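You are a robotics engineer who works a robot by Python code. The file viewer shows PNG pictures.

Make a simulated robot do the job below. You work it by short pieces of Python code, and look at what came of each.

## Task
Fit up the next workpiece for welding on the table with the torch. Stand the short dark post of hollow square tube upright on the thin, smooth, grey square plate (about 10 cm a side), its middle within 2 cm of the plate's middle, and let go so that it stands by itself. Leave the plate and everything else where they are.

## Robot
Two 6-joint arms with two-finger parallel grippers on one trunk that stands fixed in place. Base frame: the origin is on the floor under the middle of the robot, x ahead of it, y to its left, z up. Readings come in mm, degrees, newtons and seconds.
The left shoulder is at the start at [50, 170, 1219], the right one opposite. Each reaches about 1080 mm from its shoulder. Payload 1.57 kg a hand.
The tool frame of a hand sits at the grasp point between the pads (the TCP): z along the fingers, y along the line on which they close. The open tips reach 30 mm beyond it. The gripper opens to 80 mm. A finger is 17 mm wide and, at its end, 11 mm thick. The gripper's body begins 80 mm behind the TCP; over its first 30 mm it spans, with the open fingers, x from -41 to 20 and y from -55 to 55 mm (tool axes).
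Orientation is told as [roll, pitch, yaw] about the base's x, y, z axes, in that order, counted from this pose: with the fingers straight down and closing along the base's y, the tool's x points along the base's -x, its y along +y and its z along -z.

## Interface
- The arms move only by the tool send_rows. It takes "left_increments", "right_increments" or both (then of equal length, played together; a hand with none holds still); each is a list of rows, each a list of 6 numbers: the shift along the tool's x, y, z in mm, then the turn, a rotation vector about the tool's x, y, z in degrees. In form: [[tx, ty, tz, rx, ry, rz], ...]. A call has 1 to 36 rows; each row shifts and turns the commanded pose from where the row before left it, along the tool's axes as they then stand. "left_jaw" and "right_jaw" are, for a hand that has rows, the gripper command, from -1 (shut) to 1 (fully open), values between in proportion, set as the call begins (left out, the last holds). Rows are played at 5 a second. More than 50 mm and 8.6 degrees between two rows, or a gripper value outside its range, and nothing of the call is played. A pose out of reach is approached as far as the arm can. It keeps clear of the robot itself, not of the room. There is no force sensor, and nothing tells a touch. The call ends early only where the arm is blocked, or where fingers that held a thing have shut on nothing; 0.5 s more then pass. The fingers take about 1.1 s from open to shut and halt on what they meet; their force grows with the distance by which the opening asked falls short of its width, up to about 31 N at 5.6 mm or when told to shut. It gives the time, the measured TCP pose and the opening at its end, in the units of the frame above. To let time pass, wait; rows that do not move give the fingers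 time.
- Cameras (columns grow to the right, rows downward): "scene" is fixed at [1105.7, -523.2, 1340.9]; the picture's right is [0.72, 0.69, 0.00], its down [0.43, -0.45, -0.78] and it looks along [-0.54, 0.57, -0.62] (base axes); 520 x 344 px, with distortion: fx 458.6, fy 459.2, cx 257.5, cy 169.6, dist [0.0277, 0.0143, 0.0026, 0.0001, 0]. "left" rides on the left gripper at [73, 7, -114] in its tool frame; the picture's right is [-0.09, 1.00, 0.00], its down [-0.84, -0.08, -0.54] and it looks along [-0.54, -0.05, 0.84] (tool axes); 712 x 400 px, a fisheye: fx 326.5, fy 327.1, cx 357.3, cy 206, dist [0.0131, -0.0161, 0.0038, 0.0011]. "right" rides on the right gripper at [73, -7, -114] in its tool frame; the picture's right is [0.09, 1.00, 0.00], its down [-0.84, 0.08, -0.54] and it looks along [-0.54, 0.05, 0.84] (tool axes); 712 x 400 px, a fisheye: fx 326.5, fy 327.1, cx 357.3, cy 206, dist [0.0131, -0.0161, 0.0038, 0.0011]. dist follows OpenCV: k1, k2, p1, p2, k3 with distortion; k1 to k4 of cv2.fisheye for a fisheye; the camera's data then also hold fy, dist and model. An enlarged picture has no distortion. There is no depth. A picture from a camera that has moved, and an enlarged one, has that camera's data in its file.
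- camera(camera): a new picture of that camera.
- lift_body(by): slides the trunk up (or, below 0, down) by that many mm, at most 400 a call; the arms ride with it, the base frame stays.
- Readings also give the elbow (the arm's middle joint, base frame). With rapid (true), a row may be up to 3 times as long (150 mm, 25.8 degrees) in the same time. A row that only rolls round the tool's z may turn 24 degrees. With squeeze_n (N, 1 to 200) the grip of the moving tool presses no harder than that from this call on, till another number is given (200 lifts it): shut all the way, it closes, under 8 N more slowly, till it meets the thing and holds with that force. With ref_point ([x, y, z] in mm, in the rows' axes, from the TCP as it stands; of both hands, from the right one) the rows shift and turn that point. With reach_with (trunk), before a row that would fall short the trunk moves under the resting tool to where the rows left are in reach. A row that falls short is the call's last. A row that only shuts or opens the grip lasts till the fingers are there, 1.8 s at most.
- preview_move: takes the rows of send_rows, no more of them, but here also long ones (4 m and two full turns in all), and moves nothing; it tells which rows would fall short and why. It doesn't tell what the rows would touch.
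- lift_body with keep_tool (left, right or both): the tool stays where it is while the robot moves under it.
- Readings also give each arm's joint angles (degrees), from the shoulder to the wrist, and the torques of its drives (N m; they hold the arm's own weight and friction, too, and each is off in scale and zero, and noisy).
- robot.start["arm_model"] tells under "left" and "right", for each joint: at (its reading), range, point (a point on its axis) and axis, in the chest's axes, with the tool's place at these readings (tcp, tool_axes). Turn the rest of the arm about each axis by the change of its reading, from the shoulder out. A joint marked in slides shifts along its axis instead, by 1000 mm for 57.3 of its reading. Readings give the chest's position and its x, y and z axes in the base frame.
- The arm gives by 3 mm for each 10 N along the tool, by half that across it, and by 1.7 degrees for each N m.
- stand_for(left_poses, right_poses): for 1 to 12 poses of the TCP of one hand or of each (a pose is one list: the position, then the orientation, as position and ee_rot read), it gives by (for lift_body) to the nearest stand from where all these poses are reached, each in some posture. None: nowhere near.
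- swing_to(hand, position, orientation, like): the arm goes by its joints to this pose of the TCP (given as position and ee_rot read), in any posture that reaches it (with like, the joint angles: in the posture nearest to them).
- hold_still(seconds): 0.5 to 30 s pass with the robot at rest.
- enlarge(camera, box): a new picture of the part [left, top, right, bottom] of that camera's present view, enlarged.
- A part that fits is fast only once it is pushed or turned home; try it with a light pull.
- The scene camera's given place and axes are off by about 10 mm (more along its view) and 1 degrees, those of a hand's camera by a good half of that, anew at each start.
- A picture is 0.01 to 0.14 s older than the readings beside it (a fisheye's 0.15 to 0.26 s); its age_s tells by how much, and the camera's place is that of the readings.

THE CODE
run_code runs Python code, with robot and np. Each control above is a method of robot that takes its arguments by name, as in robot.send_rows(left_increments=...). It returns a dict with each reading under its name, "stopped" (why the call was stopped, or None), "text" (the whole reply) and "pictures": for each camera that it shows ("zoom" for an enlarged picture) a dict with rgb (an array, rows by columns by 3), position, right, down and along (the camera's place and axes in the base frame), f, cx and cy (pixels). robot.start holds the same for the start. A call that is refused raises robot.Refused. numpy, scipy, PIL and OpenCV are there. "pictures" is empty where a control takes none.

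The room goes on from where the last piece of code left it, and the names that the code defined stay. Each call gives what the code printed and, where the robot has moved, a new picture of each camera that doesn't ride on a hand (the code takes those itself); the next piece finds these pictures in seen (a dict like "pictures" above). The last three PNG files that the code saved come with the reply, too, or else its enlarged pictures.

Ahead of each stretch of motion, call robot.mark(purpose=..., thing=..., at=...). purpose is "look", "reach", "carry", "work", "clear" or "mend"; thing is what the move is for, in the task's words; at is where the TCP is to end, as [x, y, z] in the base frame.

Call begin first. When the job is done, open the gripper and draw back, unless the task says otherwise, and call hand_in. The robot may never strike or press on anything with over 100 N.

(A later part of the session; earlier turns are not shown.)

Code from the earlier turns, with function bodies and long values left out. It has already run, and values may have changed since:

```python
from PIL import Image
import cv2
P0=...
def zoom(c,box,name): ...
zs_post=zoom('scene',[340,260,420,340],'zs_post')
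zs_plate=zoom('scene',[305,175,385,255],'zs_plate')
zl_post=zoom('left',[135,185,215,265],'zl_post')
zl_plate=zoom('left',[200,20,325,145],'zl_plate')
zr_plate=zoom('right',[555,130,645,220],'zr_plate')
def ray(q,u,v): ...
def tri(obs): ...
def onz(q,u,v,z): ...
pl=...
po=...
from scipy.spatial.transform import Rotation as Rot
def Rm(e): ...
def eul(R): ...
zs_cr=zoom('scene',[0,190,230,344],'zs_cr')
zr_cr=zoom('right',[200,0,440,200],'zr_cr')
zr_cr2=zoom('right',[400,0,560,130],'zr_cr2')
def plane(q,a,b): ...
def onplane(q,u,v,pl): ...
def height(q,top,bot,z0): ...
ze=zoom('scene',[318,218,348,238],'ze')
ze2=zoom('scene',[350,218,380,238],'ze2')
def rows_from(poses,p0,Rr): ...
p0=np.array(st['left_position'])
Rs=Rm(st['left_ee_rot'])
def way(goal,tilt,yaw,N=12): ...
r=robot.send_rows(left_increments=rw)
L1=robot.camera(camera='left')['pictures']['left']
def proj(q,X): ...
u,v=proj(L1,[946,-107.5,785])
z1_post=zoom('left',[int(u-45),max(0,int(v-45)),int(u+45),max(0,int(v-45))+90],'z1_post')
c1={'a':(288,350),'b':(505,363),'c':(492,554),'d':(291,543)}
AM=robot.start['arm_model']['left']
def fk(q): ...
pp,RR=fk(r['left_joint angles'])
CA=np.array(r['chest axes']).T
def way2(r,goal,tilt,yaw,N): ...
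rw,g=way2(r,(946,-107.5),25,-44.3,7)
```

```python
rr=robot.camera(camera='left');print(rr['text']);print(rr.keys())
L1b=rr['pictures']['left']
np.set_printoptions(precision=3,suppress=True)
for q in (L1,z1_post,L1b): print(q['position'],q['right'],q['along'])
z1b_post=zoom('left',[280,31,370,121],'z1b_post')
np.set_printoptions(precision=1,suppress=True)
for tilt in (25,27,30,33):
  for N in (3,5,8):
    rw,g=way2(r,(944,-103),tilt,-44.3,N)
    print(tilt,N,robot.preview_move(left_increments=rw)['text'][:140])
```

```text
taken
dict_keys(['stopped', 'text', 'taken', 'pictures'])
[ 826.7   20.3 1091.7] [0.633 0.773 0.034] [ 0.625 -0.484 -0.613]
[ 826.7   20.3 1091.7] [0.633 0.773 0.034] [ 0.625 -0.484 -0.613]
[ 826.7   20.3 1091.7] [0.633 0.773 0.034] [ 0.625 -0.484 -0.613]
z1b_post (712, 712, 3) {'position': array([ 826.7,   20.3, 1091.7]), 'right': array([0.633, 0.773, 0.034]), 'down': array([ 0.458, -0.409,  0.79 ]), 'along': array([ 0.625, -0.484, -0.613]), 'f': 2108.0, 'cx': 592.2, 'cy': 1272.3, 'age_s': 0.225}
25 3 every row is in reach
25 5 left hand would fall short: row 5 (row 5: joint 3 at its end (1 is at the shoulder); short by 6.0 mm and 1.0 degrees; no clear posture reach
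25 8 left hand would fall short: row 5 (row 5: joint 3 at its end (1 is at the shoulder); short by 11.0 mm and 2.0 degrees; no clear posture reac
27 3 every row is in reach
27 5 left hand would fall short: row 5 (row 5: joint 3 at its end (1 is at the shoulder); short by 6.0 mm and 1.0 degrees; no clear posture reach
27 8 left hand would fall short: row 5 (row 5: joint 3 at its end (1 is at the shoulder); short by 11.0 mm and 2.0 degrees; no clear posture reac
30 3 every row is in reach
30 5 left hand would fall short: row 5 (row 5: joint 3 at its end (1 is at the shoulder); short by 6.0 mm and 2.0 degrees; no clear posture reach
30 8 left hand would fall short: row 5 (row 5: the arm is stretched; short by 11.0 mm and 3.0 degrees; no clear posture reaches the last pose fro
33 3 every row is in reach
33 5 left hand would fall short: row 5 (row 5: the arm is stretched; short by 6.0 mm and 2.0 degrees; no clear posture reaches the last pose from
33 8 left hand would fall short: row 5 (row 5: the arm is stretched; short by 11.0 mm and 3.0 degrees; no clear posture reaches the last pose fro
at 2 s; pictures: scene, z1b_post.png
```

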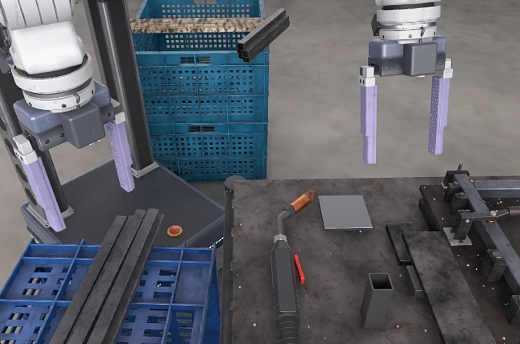

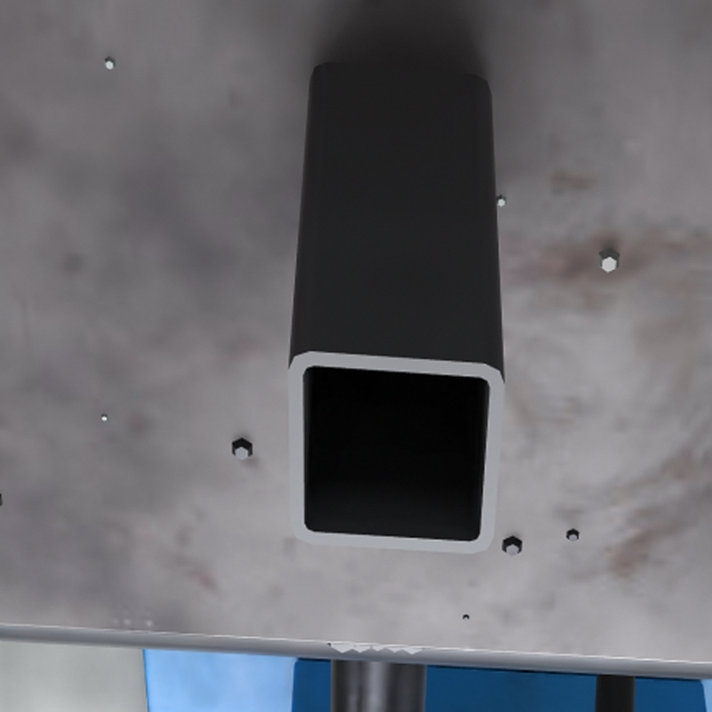

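```python
def way3(r,goal,tilt,yaw,N,dz=0,smooth=True):
    pa=np.array(r['left_position']);ea=np.array(r['left_ee_rot']);Ra=Rm(ea);eb=np.array([0,-tilt,yaw])
    wz=pa[2]-220*Ra[2,2]+dz;poses=[]
    for i in range(1,N+1):
        s=i/N
        if smooth: s=s*s*(3-2*s)
        R=Rm(ea+(eb-ea)*s);pp=pa.copy();pp[:2]+=(np.array(goal[:2])-pa[:2])*s;pp[2]=wz+220*R[2,2]
        poses.append((pp,R))
    return rows_from(poses,pa,Ra),poses[-1][0]
for dz in (-3,-2,-1,-0.5,0,0.5,1,1.5,2,3):
  for N in (4,8):
    rw,g=way3(r,(944,-103),25,-44.3,N,dz)
    print(dz,N,robot.preview_move(left_increments=rw)['text'][:140])
```

```text
-3 4 left hand would fall short: row 1 (row 1: the arm is stretched; short by 7.0 mm and 1.0 degrees; no clear posture reaches the last pose from
-3 8 left hand would fall short: row 1, 5 (row 1: the arm can't take that pose from this posture; short by 4.0 mm and 0.0 degrees; no clear postu
-2 4 left hand would fall short: row 2 (row 2: the arm is stretched; short by 23.0 mm and 4.0 degrees; no clear posture reaches the last pose fro
-2 8 left hand would fall short: row 5 (row 5: joint 3 at its end (1 is at the shoulder); short by 11.0 mm and 2.0 degrees; no clear posture reac
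-1 4 left hand would fall short: row 3 (row 3: joint 3 at its end (1 is at the shoulder); short by 12.0 mm and 2.0 degrees; no clear posture reac
-1 8 left hand would fall short: row 3 (row 3: the arm is stretched; short by 11.0 mm and 2.0 degrees; no clear posture reaches the last pose fro
-0.5 4 left hand would fall short: row 3 (row 3: joint 3 at its end (1 is at the shoulder); short by 12.0 mm and 2.0 degrees; no clear posture reac
-0.5 8 left hand would fall short: row 3 (row 3: the arm is stretched; short by 11.0 mm and 2.0 degrees; no clear posture reaches the last pose fro
0 4 every row is in reach
0 8 left hand would fall short: row 5 (row 5: joint 3 at its end (1 is at the shoulder); short by 11.0 mm and 2.0 degrees; no clear posture reac
0.5 4 every row is in reach
0.5 8 left hand would fall short: row 5 (row 5: joint 3 at its end (1 is at the shoulder); short by 11.0 mm and 2.0 degrees; no clear posture reac
1 4 every row is in reach
1 8 every row is in reach
1.5 4 every row is in reach
1.5 8 every row is in reach
2 4 every row is in reach
2 8 every row is in reach
3 4 every row is in reach
3 8 every row is in reach
at 2 s; pictures: scene
```

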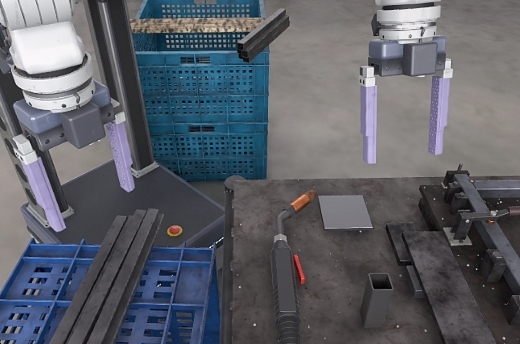

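```python
r_old=r
r=robot.hold_still(seconds=0.5);print(r['text'])
z1b_post=zoom('left',[280,31,370,121],'z1b_post')
def ok(rw): return robot.preview_move(left_increments=rw)['text'].startswith('every')
print([(dz,ok(way3(r,(944,-103),25,-44.3,8,dz)[0])) for dz in np.arange(-1,8,0.5).tolist()])
Ra=Rm(r['left_ee_rot'])
print([(dz,ok([list(map(float,Ra.T@np.array([0,0,dz])))+[0,0,0]])) for dz in np.arange(-5,8,0.5).tolist()])
```

```text
time: 3.0
left_position: [913.5, -43.2, 1009.6]
left_ee_rot: [0.1, -19.5, -34.3]
left_opening: 80.1
left_joint angles: [-12.2, 0.0, 11.1, 12.9, 7.5, -71.9, -23.3]
left_joint torques: [0.15, 0.09, 0.17, 0.14, 0.15, 0.28, 0.0]
left_elbow: [751.7, 19.1, 1219.0]
right_position: [696.2, -366.8, 997.0]
right_ee_rot: [0.0, 0.0, 0.2]
right_opening: 80.0
right_joint angles: [16.9, 0.0, 7.8, 7.9, 0.0, -90.0, -17.0]
right_joint torques: [-0.4, -0.02, -0.06, 0.25, -0.02, -0.03, -0.02]
right_elbow: [599.1, -337.0, 1217.2]
trunk travel left (down, up): [-724.0, 246.0]
chest position: [2.2, -0.6, 1216.7]
chest axes: [[1.0, 0.0, -0.0009], [0.0, 1.0, 0.0005], [0.0009, -0.0005, 1.0]]
z1b_post (712, 712, 3) {'position': array([ 826.6,   20.7, 1091.7]), 'right': array([0.6, 0.8, 0. ]), 'down': array([ 0.5, -0.4,  0.8]), 'along': array([ 0.6, -0.5, -0.6]), 'f': 2108.0, 'cx': 592.2, 'cy': 1272.3, 'age_s': 0.203}
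[(-1.0, False), (-0.5, False), (0.0, False), (0.5, False), (1.0, True), (1.5, True), (2.0, True), (2.5, True), (3.0, True), (3.5, False), (4.0, False), (4.5, False), (5.0, False), (5.5, False), (6.0, False), (6.5, False), (7.0, False), (7.5, False)]
[(-5.0, False), (-4.5, False), (-4.0, False), (-3.5, False), (-3.0, False), (-2.5, False), (-2.0, True), (-1.5, True), (-1.0, True), (-0.5, True), (0.0, True), (0.5, True), (1.0, True), (1.5, True), (2.0, True), (2.5, True), (3.0, True), (3.5, True), (4.0, False), (4.5, False), (5.0, False), (5.5, False), (6.0, False), (6.5, False), (7.0, False), (7.5, False)]
at 3 s; pictures: scene, z1b_post.png
```

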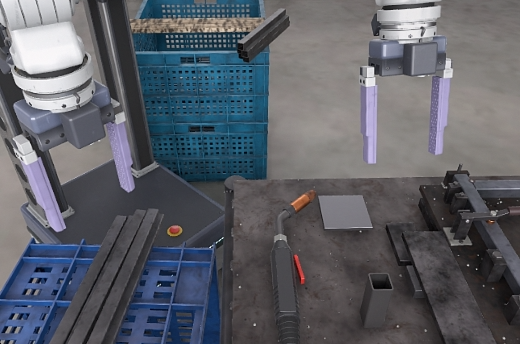

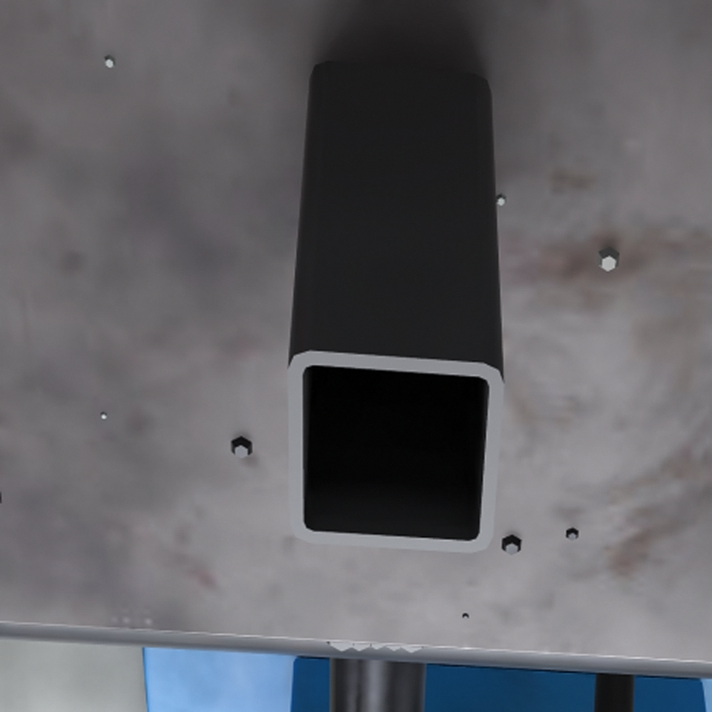

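```python
zs_lf=zoom('scene',[355,120,450,180],'zs_lf')
zs_rf=zoom('scene',[40,170,145,240],'zs_rf')
zl_f=zoom('left',[235,120,485,230],'zl_f')
for q,pts in ((zs_post,[(134,170),(336,287),(455,303),(349,68),(82,229),(118,127),(69,108),(71,26),(208,6),(20,340)]),
              (zl_post,[(451,66),(278,325),(471,477),(558,288),(43,256),(14,24),(299,82),(174,254),(411,502),(95,143)]),
              (z1b_post,[(110,62),(501,201),(608,260),(241,447),(104,415),(511,544),(572,534),(465,615)])):
    print([ (pt,onz(q,*pt,728)[:2].round(0).tolist()) for pt in pts])
for q,h in ((zs_lf,'left'),(zs_rf,'right'),(zl_f,'left')):
    for y in (-40,40):
        print(h,y,[proj(q,np.array(r[h+'_position'])+Rm(r[h+'_ee_rot'])@np.array([x,y,30])) for x in (-8.5,8.5)])
```

```text
zs_lf (347, 520, 3) {'position': array([1105.7, -523.2, 1340.9]), 'right': array([0.7, 0.7, 0. ]), 'down': array([ 0.4, -0.4, -0.8]), 'along': array([-0.5,  0.6, -0.6]), 'f': 2531.8, 'cx': -537.4, 'cy': 281.5, 'age_s': 0.09}
zs_rf (347, 520, 3) {'position': array([1105.7, -523.2, 1340.9]), 'right': array([0.7, 0.7, 0. ]), 'down': array([ 0.4, -0.4, -0.8]), 'along': array([-0.5,  0.6, -0.6]), 'f': 2276.4, 'cx': 1074.3, 'cy': -0.9, 'age_s': 0.09}
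zl_f (712, 712, 3) {'position': array([ 826.6,   20.7, 1091.7]), 'right': array([0.6, 0.8, 0. ]), 'down': array([ 0.5, -0.4,  0.8]), 'along': array([ 0.6, -0.5, -0.6]), 'f': 864.3, 'cx': 347.3, 'cy': 445.1, 'age_s': 0.203}
[((134, 170), [903.0, -99.0]), ((336, 287), [981.0, -91.0]), ((455, 303), [1014.0, -68.0]), ((349, 68), [936.0, -4.0]), ((82, 229), [904.0, -133.0]), ((118, 127), [888.0, -87.0]), ((69, 108), [870.0, -93.0]), ((71, 26), [847.0, -61.0]), ((208, 6), [880.0, -15.0]), ((20, 340), [915.0, -183.0])]
[((451, 66), [903.0, -100.0]), ((278, 325), [965.0, -168.0]), ((471, 477), [1014.0, -142.0]), ((558, 288), [961.0, -99.0]), ((43, 256), [942.0, -213.0]), ((14, 24), [884.0, -188.0]), ((299, 82), [904.0, -134.0]), ((174, 254), [944.0, -183.0]), ((411, 502), [1020.0, -160.0]), ((95, 143), [914.0, -186.0])]
[((110, 62), [900.0, -124.0]), ((501, 201), [957.0, -90.0]), ((608, 260), [977.0, -83.0]), ((241, 447), [960.0, -157.0]), ((104, 415), [939.0, -171.0]), ((511, 544), [1008.0, -132.0]), ((572, 534), [1014.0, -122.0]), ((465, 615), [1014.0, -150.0])]
left -40 [array([158.8, 276.5]), array([126.2, 254.1])]
left 40 [array([479.8, 232.3]), array([439.5, 211.6])]
right -40 [array([154.5, 304.2]), array([117.3, 267.3])]
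right 40 [array([453.1, 133.9]), array([414.1, 102.7])]
left -40 [array([159.6, 419.4]), array([140.2, 340.2])]
left 40 [array([576.6, 385.9]), array([581.4, 302.6])]
at 3 s; pictures: zs_lf.png, zs_rf.png, zl_f.png
```

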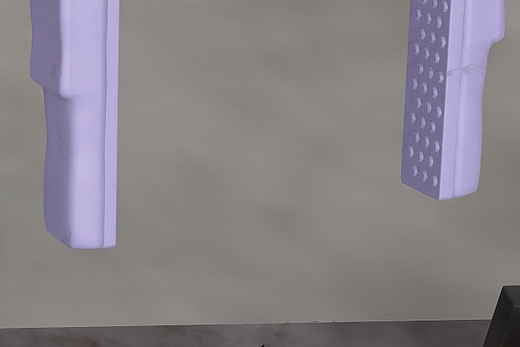

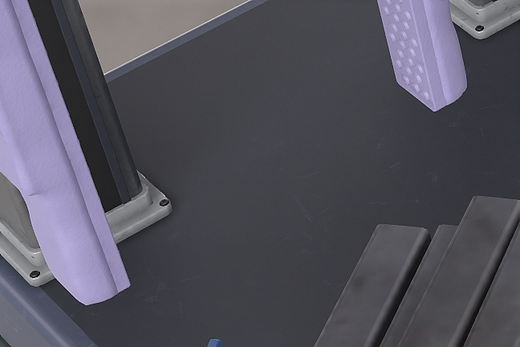

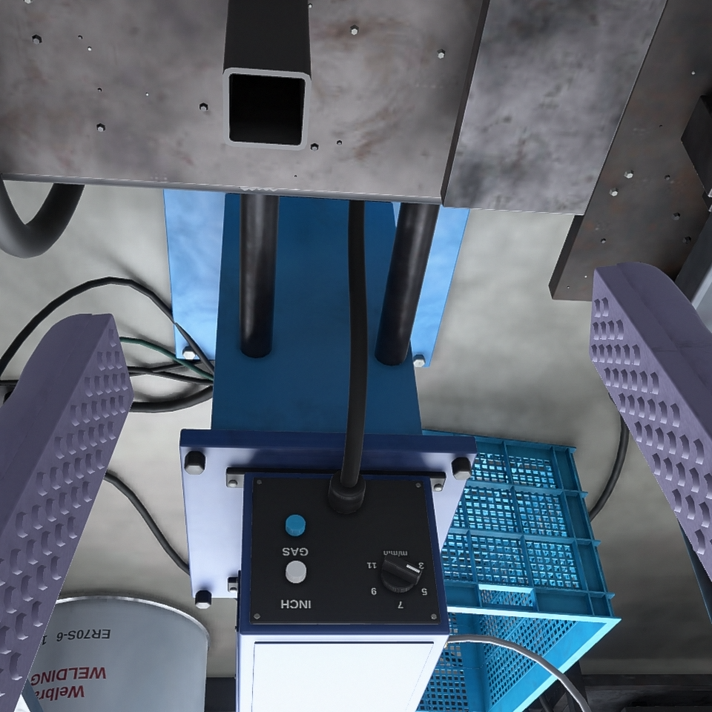

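```python
from scipy.optimize import least_squares
def camname(q):
    for n,l in CAMS.items():
        if any(q is x for x in l): return n
CAMS={'scene':[zs_post,zs_plate,zs_cr,ze,ze2,zs_lf,zs_rf,P0['scene']],'left':[zl_post,zl_plate,z1_post,z1b_post,zl_f,P0['left']],'right':[zr_plate,zr_cr,zr_cr2,P0['right']]}
c1={'a':(288,349),'b':(505,362),'c':(492,553),'d':(291,542)}
free={}
for k in 'ABCD': free[k]=list(pl[k])
for k in 'abcd': free[k]=po[k]+[(z1b_post,)+c1[k]]
free['s1']=[(zs_post,134,170),(zl_post,451,66)]
free['s2']=[(zs_post,336,287),(z1b_post,608,260)]
free['s3']=[(zs_post,82,229),(zl_post,299,82),(z1b_post,110,62)]
free['s4']=[(zs_post,20,340),(zl_post,95,143)]
free['s5']=[(zl_post,278,325),(z1b_post,241,447)]
free['s6']=[(zl_post,471,477),(z1b_post,511,544)]
free['s7']=[(zl_post,558,288),(z1b_post,501,201)]
free['s8']=[(zl_post,174,254),(z1b_post,104,415)]
free['s9']=[(zl_post,411,502),(z1b_post,465,615)]
free['s10']=[(zs_plate,352,119),(zl_plate,621,448)]
free['s11']=[(zs_plate,327,244),(zr_plate,171,532)]
free['s12']=[(zs_post,455,303),(zl_f,441,54.5)]
free['s13']=[(zs_plate,242,82),(zl_plate,529,234),(zr_plate,481,330)]
free['s14']=[(zs_plate,123,223),(zl_plate,110,349),(zr_plate,144,342)]
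free['s15']=[(zs_plate,148,261),(zl_plate,101,442),(zr_plate,82,396)]
free['kr']=[(zs_cr,482,119),(zr_cr2,522,224)]
def pose(r,h): return np.array(r[h+'_position']),Rm(r[h+'_ee_rot'])
tips=[(zs_lf,440,199,pose(r,'left'),-1,1),(zs_lf,401,180,pose(r,'left'),1,1),(zs_lf,116,246,pose(r,'left'),-1,-1),
(zs_rf,130,285,pose(r,'right'),-1,-1),(zs_rf,435,111,pose(r,'right'),-1,1),(zs_rf,397,82,pose(r,'right'),1,1),
(zl_f,133,394,pose(r,'left'),-1,-1),(zl_f,112,314,pose(r,'left'),1,-1),(zl_f,590,360,pose(r,'left'),-1,1),(zl_f,594,268,pose(r,'left'),1,1)]
def corr(q,c):
    A=np.array([q['right'],q['down'],q['along']]).T
    q2={k:v for k,v in q.items()};q2['position']=q['position']+A@c[:3]
    A=A@Rot.from_rotvec(c[3:],degrees=True).as_matrix()
    q2['right'],q2['down'],q2['along']=A.T;return q2
def BA():
    keys=list(free)
    x0=np.r_[np.zeros(18),8.5,40,30,728,734,817,np.concatenate([tri(free[k])[0] for k in keys])]
    def res(x,verbose=False):
        C={'scene':x[:6],'left':x[6:12],'right':x[12:18]};out=[]
        out+=list(x[:6]/[7,7,12,.7,.7,.7])+list(x[6:12]/[4,4,5,.45,.45,.45])+list(x[12:18]/[4,4,5,.45,.45,.45])
        out+=[(x[18]-8.5)/.7,(x[19]-40.3)/.7,(x[20]-29)/3]
        X=x[24:].reshape(-1,3)
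        def e(q,u,v,Xp):
            o,d=ray(corr(q,C[camname(q)]),u,v);return np.cross(Xp-o,d)
        for k,Xp in zip(keys,X):
            es=[e(*o,Xp) for o in free[k]]
            for ee in es: out+=list(ee/.5)
            if k[0]=='s': out.append((Xp[2]-x[21])/.6)
            elif k in 'ABCD': out.append((Xp[2]-x[22])/.2)
            elif k in 'abcd': out.append((Xp[2]-x[23])/.2)
            if verbose: print(k,Xp,np.linalg.norm(es,axis=1))
        for q,u,v,(pp,R),sx,sy in tips:
            ee=e(q,u,v,pp+R@np.array([sx*x[18],sy*x[19],x[20]]));out+=list(ee/.8)
            if verbose: print('tip',round(np.linalg.norm(ee),1),end=' ')
        return np.array(out)
    s=least_squares(res,x0,loss='soft_l1',f_scale=2)
    res(s.x,True);print();print(s.x[:24].round(2).tolist())
    sd=np.sqrt(np.diag(np.linalg.inv(s.jac.T@s.jac)))
    X=dict(zip(keys,s.x[24:].reshape(-1,3)));SD=dict(zip(keys,sd[24:].reshape(-1,3)))
    print('post',np.mean([X[k] for k in 'abcd'],0),SD['a'],'plate',np.mean([X[k] for k in 'ABCD'],0),SD['A'])
    for ks in ('abcd','ABCD'):
        ds=[X[ks[(i+1)%4]]-X[ks[i]] for i in range(4)]
        print([(round(np.linalg.norm(d),1),round(np.degrees(np.arctan2(d[1],d[0]))%90,1)) for d in ds])
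    return s.x,X
xs,XX=BA()
```

```text
A [728.9  58.1 725.2] [0.3 0.2]
B [792.1 121.5 725.1] [0.2 0.1 0.2]
C [855.2  58.4 725.1] [0.3 0.1 0.3]
D [792.1  -5.  725.2] [0.1 0.2 0.2]
a [ 934.7 -104.6  808.5] [0.2 0.2 0.2]
b [955.5 -83.3 808.5] [0.1 0.1 0.2]
c [ 976.9 -104.3  808.5] [0.1 0.2 0.1]
d [ 955.5 -125.6  808.5] [0.1 0.5 0.5]
s1 [913.1 -96.1 718.2] [0.1 0.1]
s2 [992.1 -88.3 718.1] [0.1 0.1]
s3 [ 913.7 -130.   718.2] [0.  0.1 0.1]
s4 [ 923.8 -180.8  718.3] [0.1 0.1]
s5 [ 975.  -163.7  718.3] [0.2 0.2]
s6 [1024.  -138.4  718.2] [0.2 0.2]
s7 [971.9 -95.9 718.1] [0.1 0.1]
s8 [ 953.8 -178.2  718.2] [0.1 0.1]
s9 [1030.3 -156.3  718.2] [0.2 0.1]
s10 [806.3 115.5 718.2] [0. 0.]
s11 [842.   40.7 718.3] [0.2 0.2]
s12 [1025.6  -65.5  718.2] [0.1 0.1]
s13 [754.7 101.9 718.1] [0.2 0.2 0.4]
s14 [770.1  -9.3 718. ] [0.1 0.1 0.1]
s15 [791.7 -20.  718.1] [0.2 0.1 0.1]
kr [579.2 -95.7 600.2] [0.2 0.2]
tip 0.2 tip 0.1 tip 0.1 tip 0.3 tip 0.3 tip 0.4 tip 0.6 tip 0.1 tip 0.5 tip 0.3 
[1.47, 2.69, -5.48, -0.3, 0.53, 0.38, -0.44, 3.43, 10.5, -0.19, 0.64, 0.41, -3.63, 1.24, -8.33, 0.06, 0.18, -0.15, 8.27, 40.88, 29.67, 718.18, 725.16, 808.5]
post [ 955.7 -104.4  808.5] [0.6 0.8 1.8] plate [792.1  58.2 725.2] [0.8 0.7 2. ]
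[(np.float64(29.7), np.float64(45.6)), (np.float64(29.9), np.float64(45.5)), (np.float64(30.2), np.float64(45.0)), (np.float64(29.6), np.float64(44.7))]
[(np.float64(89.5), np.float64(45.1)), (np.float64(89.2), np.float64(45.0)), (np.float64(89.4), np.float64(45.1)), (np.float64(89.3), np.float64(45.1))]
at 3 s; pictures: none, as the robot has not moved
```

```python
def plan(r,goal,tilt,yaw,N,smooth=True):
    dzs=np.arange(-4,5.1,0.5).tolist()
    good=[dz for dz in dzs if ok(way3(r,goal,tilt,yaw,N,dz,smooth)[0])]
    print('good dz',good)
    assert good
    dz=float(np.median(good))
    rw,g=way3(r,goal,tilt,yaw,N,dz,smooth);assert ok(rw)
    return rw,g
rw,g=plan(r,(955.5,-104.3),27,-44.9,7)
robot.mark(purpose='reach',thing='short dark post of hollow square tube',at=[955.5,-104.3,786])
r=robot.send_rows(left_increments=rw);print(r['text'])
L2=robot.camera(camera='left')['pictures']['left']
Image.fromarray(L2['rgb']).resize((1424,800),Image.LANCZOS).save('left.png')
u,v=proj(corr(L2,xs[6:12]),[955.7,-104.4,800]);print(u,v)
z2=zoom('left',[int(u-50),max(0,int(v-50)),int(u+50),max(0,int(v-50))+100],'z2')
for k in XX:
    pp=proj(corr(z2,xs[6:12]),XX[k])
    if (pp>0).all() and (pp<712).all(): print(k,pp)
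```

```text
good dz [1.0, 1.5, 2.0, 2.5, 3.0]
time: 4.7
left_position: [953.2, -105.4, 1020.7]
left_ee_rot: [-0.2, -26.7, -44.9]
left_opening: 80.1
left_joint angles: [-13.8, 0.0, 12.6, 13.6, 14.7, -67.4, -34.1]
left_joint torques: [-0.03, 0.04, -0.29, -0.36, 0.38, 0.38, -0.02]
left_elbow: [786.3, -10.4, 1213.7]
right_position: [696.6, -366.9, 996.4]
right_ee_rot: [0.0, 0.0, 0.2]
right_opening: 80.0
right_joint angles: [16.9, 0.0, 7.8, 7.9, 0.0, -90.0, -17.0]
right_joint torques: [-0.11, 0.01, -0.36, 0.07, -0.02, -0.01, -0.02]
right_elbow: [601.5, -337.0, 1216.9]
left joints allow a turn about the tool's z of: [130.0, -200.0]
trunk travel left (down, up): [-724.0, 246.0]
chest position: [2.3, -0.7, 1216.2]
chest axes: [[1.0, 0.0, -0.001], [0.0, 1.0, 0.0006], [0.001, -0.0006, 1.0]]
345.71564178634685 -18.28422745905283
z2 (712, 712, 3) {'position': array([ 876. ,  -17.7, 1089. ]), 'right': array([0.8, 0.6, 0. ]), 'down': array([ 0.3, -0.4,  0.9]), 'along': array([ 0.6, -0.6, -0.5]), 'f': 1774.7, 'cx': 435.5, 'cy': 1307.4, 'age_s': 0.206}
c [482.8   6. ]
d [266.   29.8]
s5 [228.8  41.3]
s6 [516.5 109.4]
s8 [87.6 27.2]
s9 [478.6 206.1]
at 5 s; pictures: scene, left.png, z2.png
```

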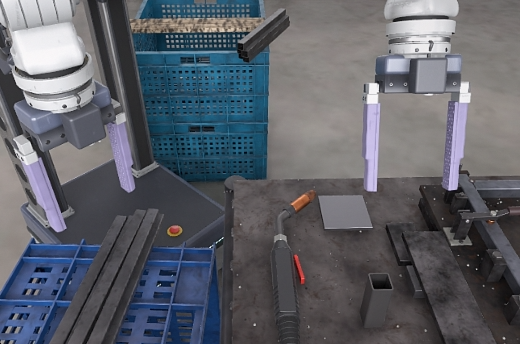

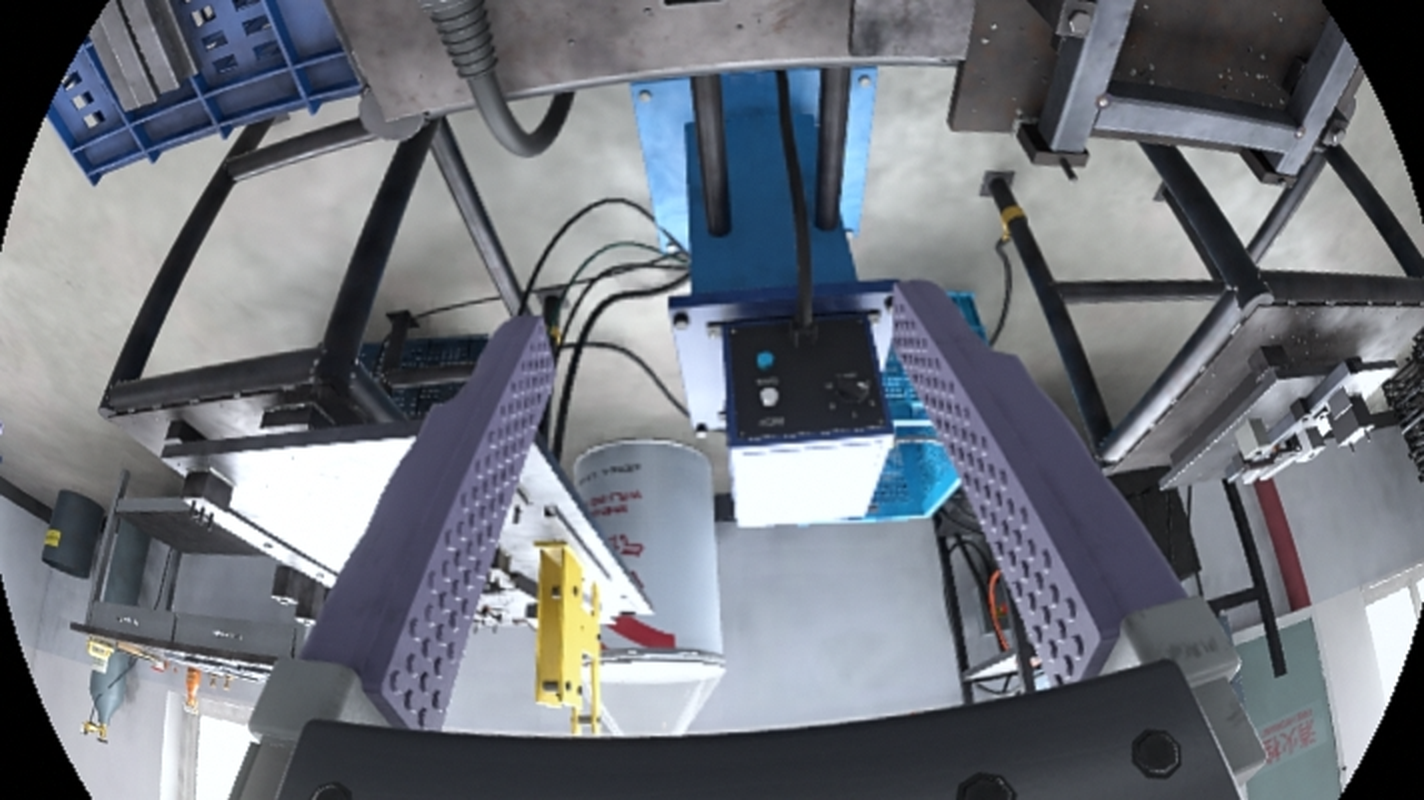

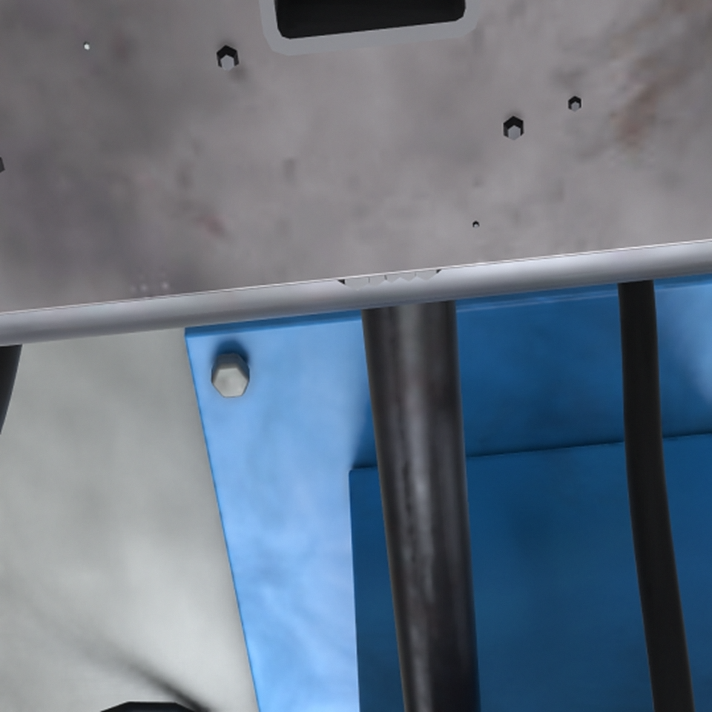

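```python
robot.mark(purpose='reach',thing='short dark post of hollow square tube',at=[955.5,-104.3,786])
r=robot.lift_body(by=-234);print(r['text'])
L3=robot.camera(camera='left')['pictures']['left']
Image.fromarray(L3['rgb']).resize((1424,800),Image.LANCZOS).save('left.png')
z3=zoom('left',[235,90,485,330],'z3')
zs3=zoom('scene',[320,230,450,344],'zs3')
for k in 'abcd':
    print(k,proj(corr(z3,xs[6:12]),XX[k]))
```

```text
time: 7.8
left_position: [953.1, -106.4, 787.1]
left_ee_rot: [-0.3, -26.8, -44.8]
left_opening: 80.1
left_joint angles: [-13.8, 0.0, 12.7, 13.5, 14.8, -67.3, -34.1]
left_joint torques: [0.41, 0.05, -0.18, -0.21, 0.28, 0.38, -0.04]
left_elbow: [784.5, -13.3, 986.0]
right_position: [696.7, -367.3, 764.2]
right_ee_rot: [0.0, 0.0, 0.2]
right_opening: 80.0
right_joint angles: [16.9, 0.0, 7.8, 7.9, 0.0, -90.0, -17.0]
right_joint torques: [0.03, -0.03, 0.01, -0.24, 0.02, -0.01, -0.04]
right_elbow: [600.5, -336.3, 984.2]
trunk travel left (down, up): [-490.0, 480.0]
chest position: [1.8, -0.3, 986.0]
chest axes: [[1.0, 0.0, -0.0009], [0.0, 1.0, 0.0006], [0.0009, -0.0006, 1.0]]
z3 (712, 712, 3) {'position': array([873.9, -17.4, 856.3]), 'right': array([0.8, 0.6, 0. ]), 'down': array([ 0.3, -0.4,  0.9]), 'along': array([ 0.6, -0.6, -0.5]), 'f': 841.0, 'cx': 347.4, 'cy': 343.3, 'age_s': 0.201}
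zs3 (347, 520, 3) {'position': array([1105.7, -523.2, 1340.9]), 'right': array([0.7, 0.7, 0. ]), 'down': array([ 0.4, -0.4, -0.8]), 'along': array([-0.5,  0.6, -0.6]), 'f': 1405.9, 'cx': -128.3, 'cy': -183.1, 'age_s': 0.089}
a [246.2 416.5]
b [485.9 396.3]
c [474.5 482.8]
d [279.3 497.2]
at 8 s; pictures: scene, left.png, z3.png, zs3.png
```

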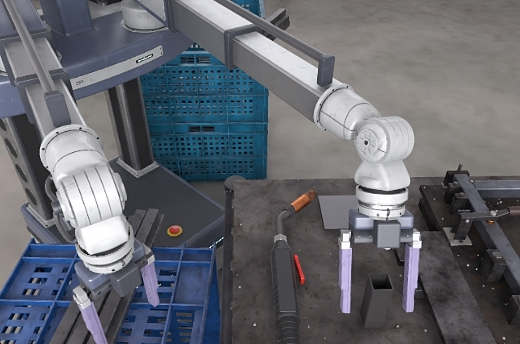

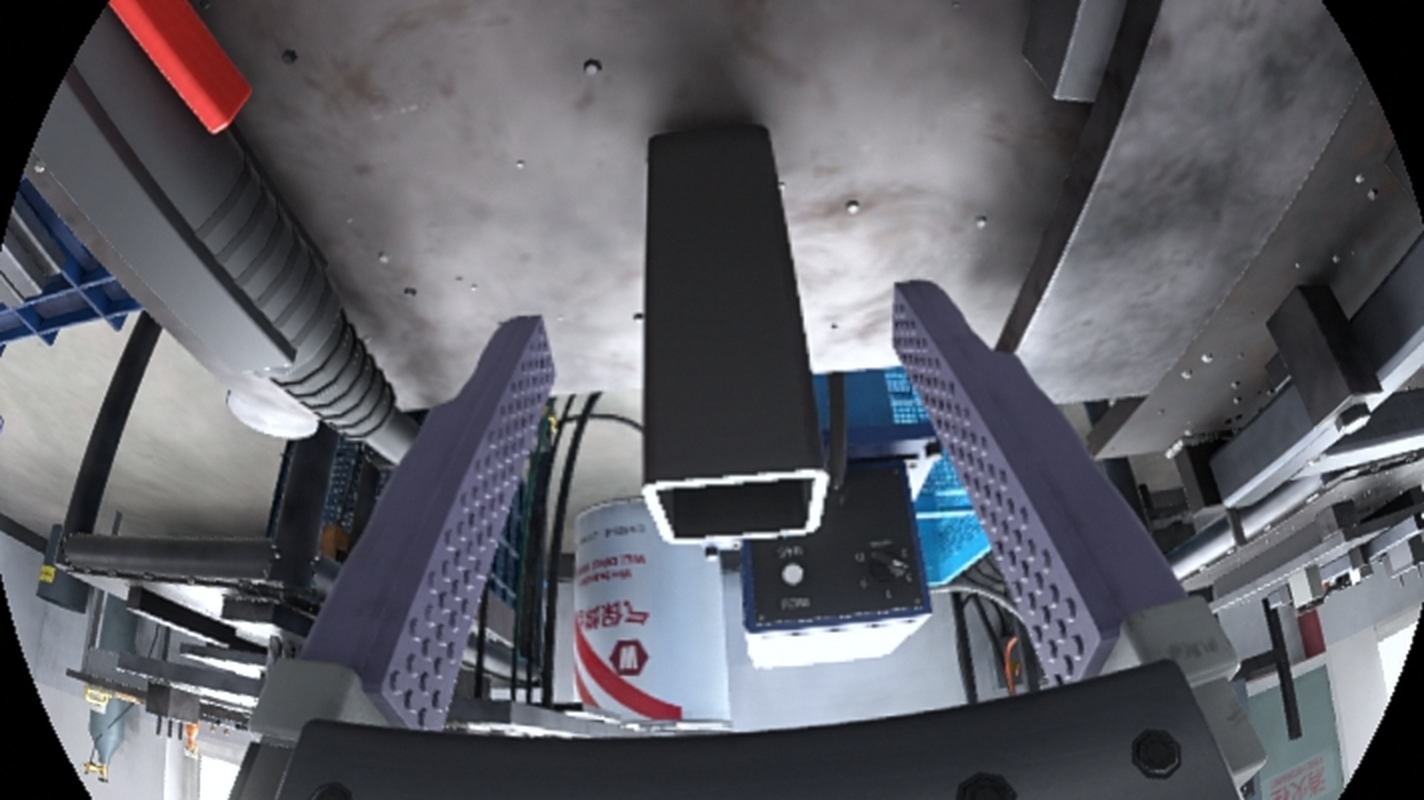

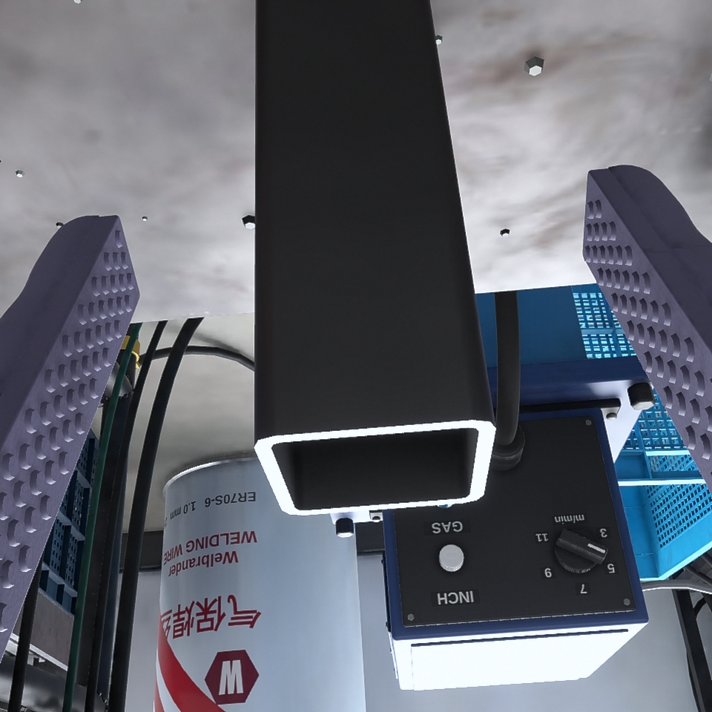

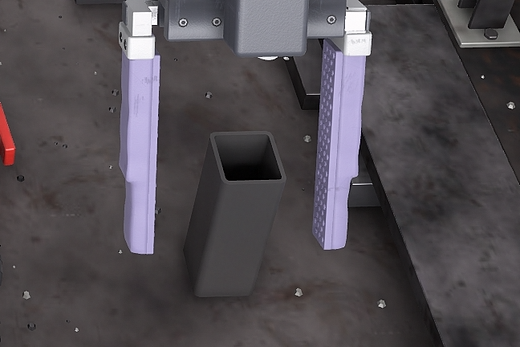

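```python
# camera in tool frame (from the calibrated view)
pT,RT=tips[-1][3];qc=corr(zl_f,xs[6:12])
camT=RT.T@(qc['position']-pT);camR=RT.T@np.array([qc['right'],qc['down'],qc['along']]).T
print(camT,camR*100, 'raw',RT.T@(zl_f['position']-pT))
def attach(q,r):
    pp,R=pose(r,'left');q2=dict(q);q2['position']=pp+R@camT;q2['right'],q2['down'],q2['along']=(R@camR).T;return q2
def fitpost(obs,x0):
    def res(x):
        c,s=np.cos(np.radians(x[3])),np.sin(np.radians(x[3]));out=[]
        for q,u,v,(a,b,h) in obs:
            X=np.array([x[0]+15*(a*c-b*s),x[1]+15*(a*s+b*c),x[2]-h]);out+=list(proj(q,X)-[u,v])
        return out
    s=least_squares(res,x0);return s.x,np.array(s.fun)
q=attach(z3,r)
ob=[(q,251,440,(-1,-1,0)),(q,497,418,(-1,1,0)),(q,483,501,(1,1,0)),(q,285,516,(1,-1,0))]
x,e=fitpost(ob,[955,-104,808,-45]);print(x,e)
pp,R=pose(r,'left');print('post axis at TCP height in tool frame',R.T@(np.array([x[0],x[1],pp[2]])-pp))
for sx,sy in ((-1,-1),(1,-1),(-1,1),(1,1)): print(proj(q,pp+R@np.array([sx*8.27,sy*40.88,29.67])),proj(corr(zs3,xs[:6]),pp+R@np.array([sx*8.27,sy*40.88,29.67])))
```

```text
[  65.7    2.8 -106.4] [[ -9.2 -83.5 -54.3]
 [ 99.6  -8.5  -3.8]
 [ -1.4 -54.4  83.9]] raw [  74.2    4.  -113.4]
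[ 955.4 -106.9  810.   -44.6] [-0.4 -2.  -0.3  0.5 -0.3  1.1  1.1  0.8]
post axis at TCP height in tool frame [-1.7  1.3  0.9]
[139.3 297. ] [150.  252.5]
[117.9 215.2] [142.3 235.3]
[583.  257.9] [320.6 248.3]
[588.8 171.8] [309.  231.2]
at 8 s; pictures: none, as the robot has not moved
```

```python
robot.mark(purpose='reach',thing='short dark post of hollow square tube',at=[954,-105.5,787])
r=robot.send_rows(left_increments=[[0,0,0,0,0,0]],left_jaw=-1);print(r['text'])
rg=r
L4=robot.camera(camera='left')['pictures']['left']
Image.fromarray(L4['rgb']).resize((1424,800),Image.LANCZOS).save('left.png')
z4=zoom('left',[235,50,485,290],'z4')
zs4=zoom('scene',[320,230,450,344],'zs4')
```

```text
time: 9.2
left_position: [953.0, -106.3, 787.1]
left_ee_rot: [-0.4, -26.9, -44.8]
left_opening: 29.6
left_joint angles: [-13.8, 0.0, 12.7, 13.5, 14.9, -67.3, -34.1]
left_joint torques: [0.41, 0.06, -0.23, -0.43, 0.22, 0.24, 0.02]
left_elbow: [788.1, -9.9, 984.8]
right_position: [696.7, -367.3, 764.2]
right_ee_rot: [0.0, 0.0, 0.2]
right_opening: 80.0
right_joint angles: [16.9, 0.0, 7.8, 7.9, 0.0, -90.0, -17.0]
right_joint torques: [-0.09, -0.03, -0.05, -0.2, -0.02, -0.02, -0.02]
right_elbow: [600.5, -336.3, 984.2]
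left joints allow a turn about the tool's z of: [130.0, -200.0]
trunk travel left (down, up): [-490.0, 480.0]
chest position: [1.8, -0.3, 985.9]
chest axes: [[1.0, 0.0, -0.0009], [0.0, 1.0, 0.0006], [0.0009, -0.0006, 1.0]]
z4 (712, 712, 3) {'position': array([873.8, -17.2, 856.2]), 'right': array([0.8, 0.6, 0. ]), 'down': array([ 0.3, -0.4,  0.9]), 'along': array([ 0.6, -0.6, -0.5]), 'f': 813.9, 'cx': 347.1, 'cy': 465.5, 'age_s': 0.204}
zs4 (347, 520, 3) {'position': array([1105.7, -523.2, 1340.9]), 'right': array([0.7, 0.7, 0. ]), 'down': array([ 0.4, -0.4, -0.8]), 'along': array([-0.5,  0.6, -0.6]), 'f': 1405.9, 'cx': -128.3, 'cy': -183.1, 'age_s': 0.091}
at 9 s; pictures: scene, left.png, z4.png, zs4.png
```

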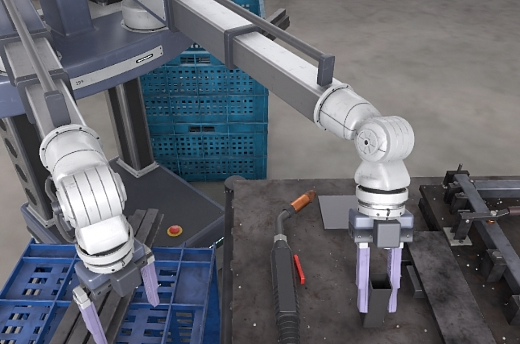

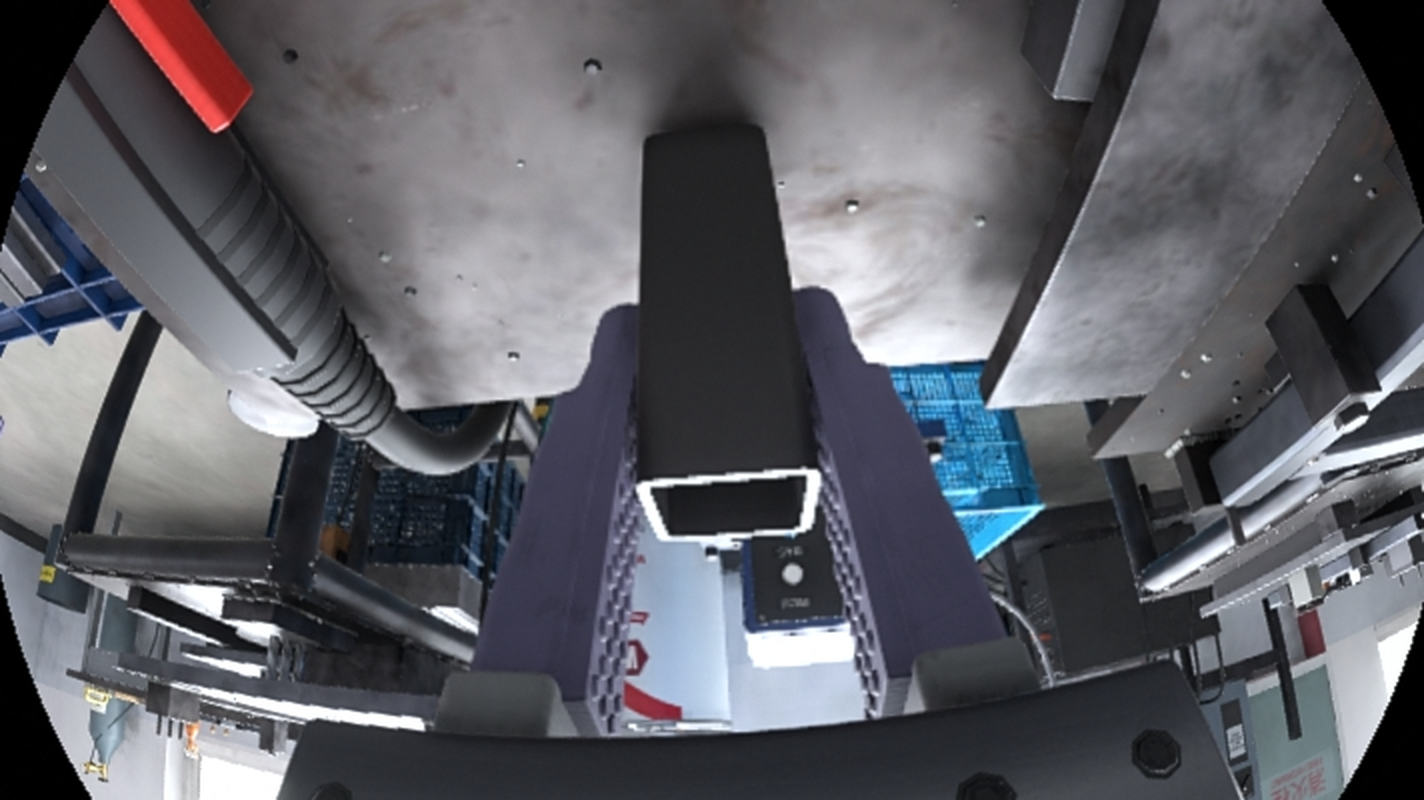

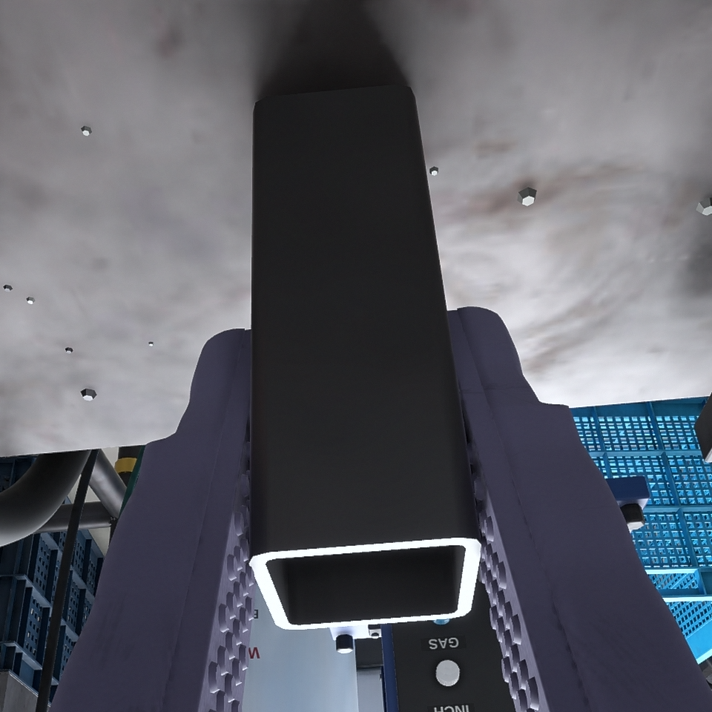

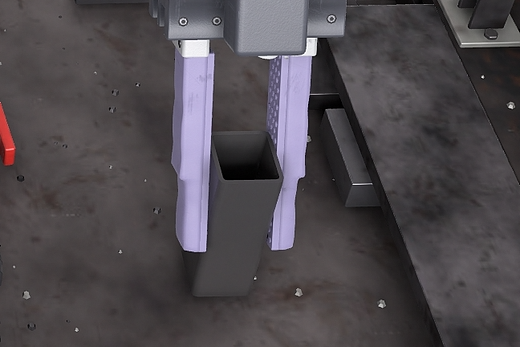

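```python
robot.mark(purpose='carry',thing='short dark post of hollow square tube',at=[790,57,795])
r=robot.lift_body(by=45);print(r['text'])
z5=zoom('left',[235,50,485,290],'z5')
def trans(r,d,N,dz0=0,dz1=0):
    R=Rm(r['left_ee_rot']);poses=[]
    for i in range(1,N+1):
        s=i/N;s=s*s*(3-2*s)
        poses.append((np.array([d[0]*s,d[1]*s,dz0+(dz1-dz0)*s]),R))
    return rows_from(poses,np.zeros(3),R)
D=(-163,163.2)
print('start band',[dz for dz in np.arange(-5,5.1,0.5).tolist() if ok(trans(r,(-5,5),3,dz,dz))])
for d0 in (-1,0,1):
    print(d0,[dz for dz in np.arange(-6,6.1,0.5).tolist() if ok(trans(r,D,12,d0,dz))])
```

```text
time: 10.3
left_position: [953.2, -105.8, 831.2]
left_ee_rot: [-0.4, -26.8, -44.8]
left_opening: 29.6
left_joint angles: [-13.8, 0.0, 12.7, 13.5, 14.9, -67.4, -34.1]
left_joint torques: [0.03, 0.07, -0.3, -0.32, 0.55, 0.56, -0.02]
left_elbow: [783.8, -13.0, 1033.3]
right_position: [696.2, -366.5, 808.4]
right_ee_rot: [0.0, 0.1, 0.2]
right_opening: 80.0
right_joint angles: [16.9, 0.0, 7.8, 7.9, 0.0, -90.0, -17.0]
right_joint torques: [-0.53, -0.02, -0.07, 0.21, 0.0, -0.02, 0.0]
right_elbow: [600.1, -336.3, 1030.6]
trunk travel left (down, up): [-535.0, 435.0]
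chest position: [1.1, -0.3, 1029.8]
chest axes: [[1.0, 0.0, -0.0012], [0.0, 1.0, 0.0006], [0.0012, -0.0006, 1.0]]
z5 (712, 712, 3) {'position': array([875.8, -18.5, 900.4]), 'right': array([0.8, 0.6, 0. ]), 'down': array([ 0.3, -0.4,  0.9]), 'along': array([ 0.6, -0.6, -0.5]), 'f': 813.9, 'cx': 347.1, 'cy': 465.5, 'age_s': 0.219}
start band [-3.0, -2.5, -2.0, -1.5, -1.0, -0.5, 0.0, 0.5, 1.0, 1.5, 2.0]
-1 [-1.5, -1.0, -0.5, 0.0, 0.5, 1.0, 1.5, 2.0, 2.5, 3.0]
0 [-1.5, -1.0, -0.5, 0.0, 0.5, 1.0, 1.5, 2.0, 2.5, 3.0, 3.5]
1 [-1.5, -1.0, -0.5, 0.0, 0.5, 1.0, 1.5, 2.0, 2.5, 3.0]
at 10 s; pictures: scene, z5.png
```

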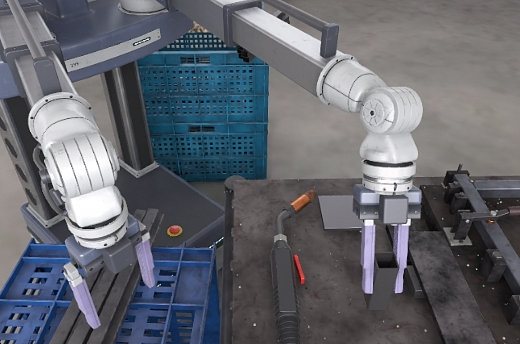

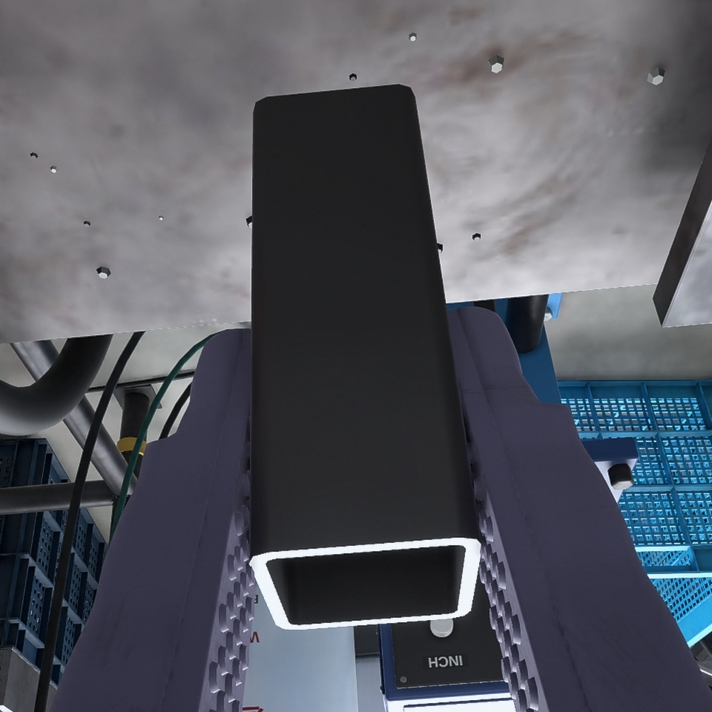

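```python
robot.mark(purpose='carry',thing='short dark post of hollow square tube',at=[790,57,795])
r=robot.send_rows(left_increments=trans(r,D,12,-0.3,0.8));print(r['text'])
L6=robot.camera(camera='left')['pictures']['left']
Image.fromarray(L6['rgb']).resize((1424,800),Image.LANCZOS).save('left.png')
z6=zoom('left',[235,0,485,200],'z6')
zs6=zoom('scene',[300,150,400,245],'zs6')
```

```text
time: 13.0
left_position: [790.6, 58.5, 832.8]
left_ee_rot: [-0.3, -26.7, -44.8]
left_opening: 29.6
left_joint angles: [-3.5, 0.0, 7.4, 8.2, 18.6, -70.4, -44.5]
left_joint torques: [0.05, 0.07, 0.19, 0.31, 0.47, 0.41, -0.01]
left_elbow: [618.0, 136.9, 1029.2]
right_position: [696.0, -366.2, 808.9]
right_ee_rot: [0.0, 0.0, 0.2]
right_opening: 80.0
right_joint angles: [16.9, 0.0, 7.8, 7.9, 0.0, -90.0, -17.0]
right_joint torques: [-0.09, -0.01, -0.27, 0.08, -0.03, -0.01, -0.01]
right_elbow: [600.1, -336.3, 1030.6]
left joints allow a turn about the tool's z of: [120.0, -210.0]
trunk travel left (down, up): [-535.0, 435.0]
chest position: [0.8, 0.0, 1029.9]
chest axes: [[1.0, 0.0, -0.0008], [0.0, 1.0, 0.0003], [0.0008, -0.0003, 1.0]]
z6 (712, 712, 3) {'position': array([712.5, 144.5, 901.1]), 'right': array([0.8, 0.6, 0. ]), 'down': array([ 0.3, -0.4,  0.9]), 'along': array([ 0.6, -0.6, -0.5]), 'f': 758.5, 'cx': 347.2, 'cy': 656.5, 'age_s': 0.203}
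zs6 (347, 520, 3) {'position': array([1105.7, -523.2, 1340.9]), 'right': array([0.7, 0.7, 0. ]), 'down': array([ 0.4, -0.4, -0.8]), 'along': array([-0.5,  0.6, -0.6]), 'f': 1677.9, 'cx': -77.6, 'cy': 71.6, 'age_s': 0.091}
at 13 s; pictures: scene, left.png, z6.png, zs6.png
```

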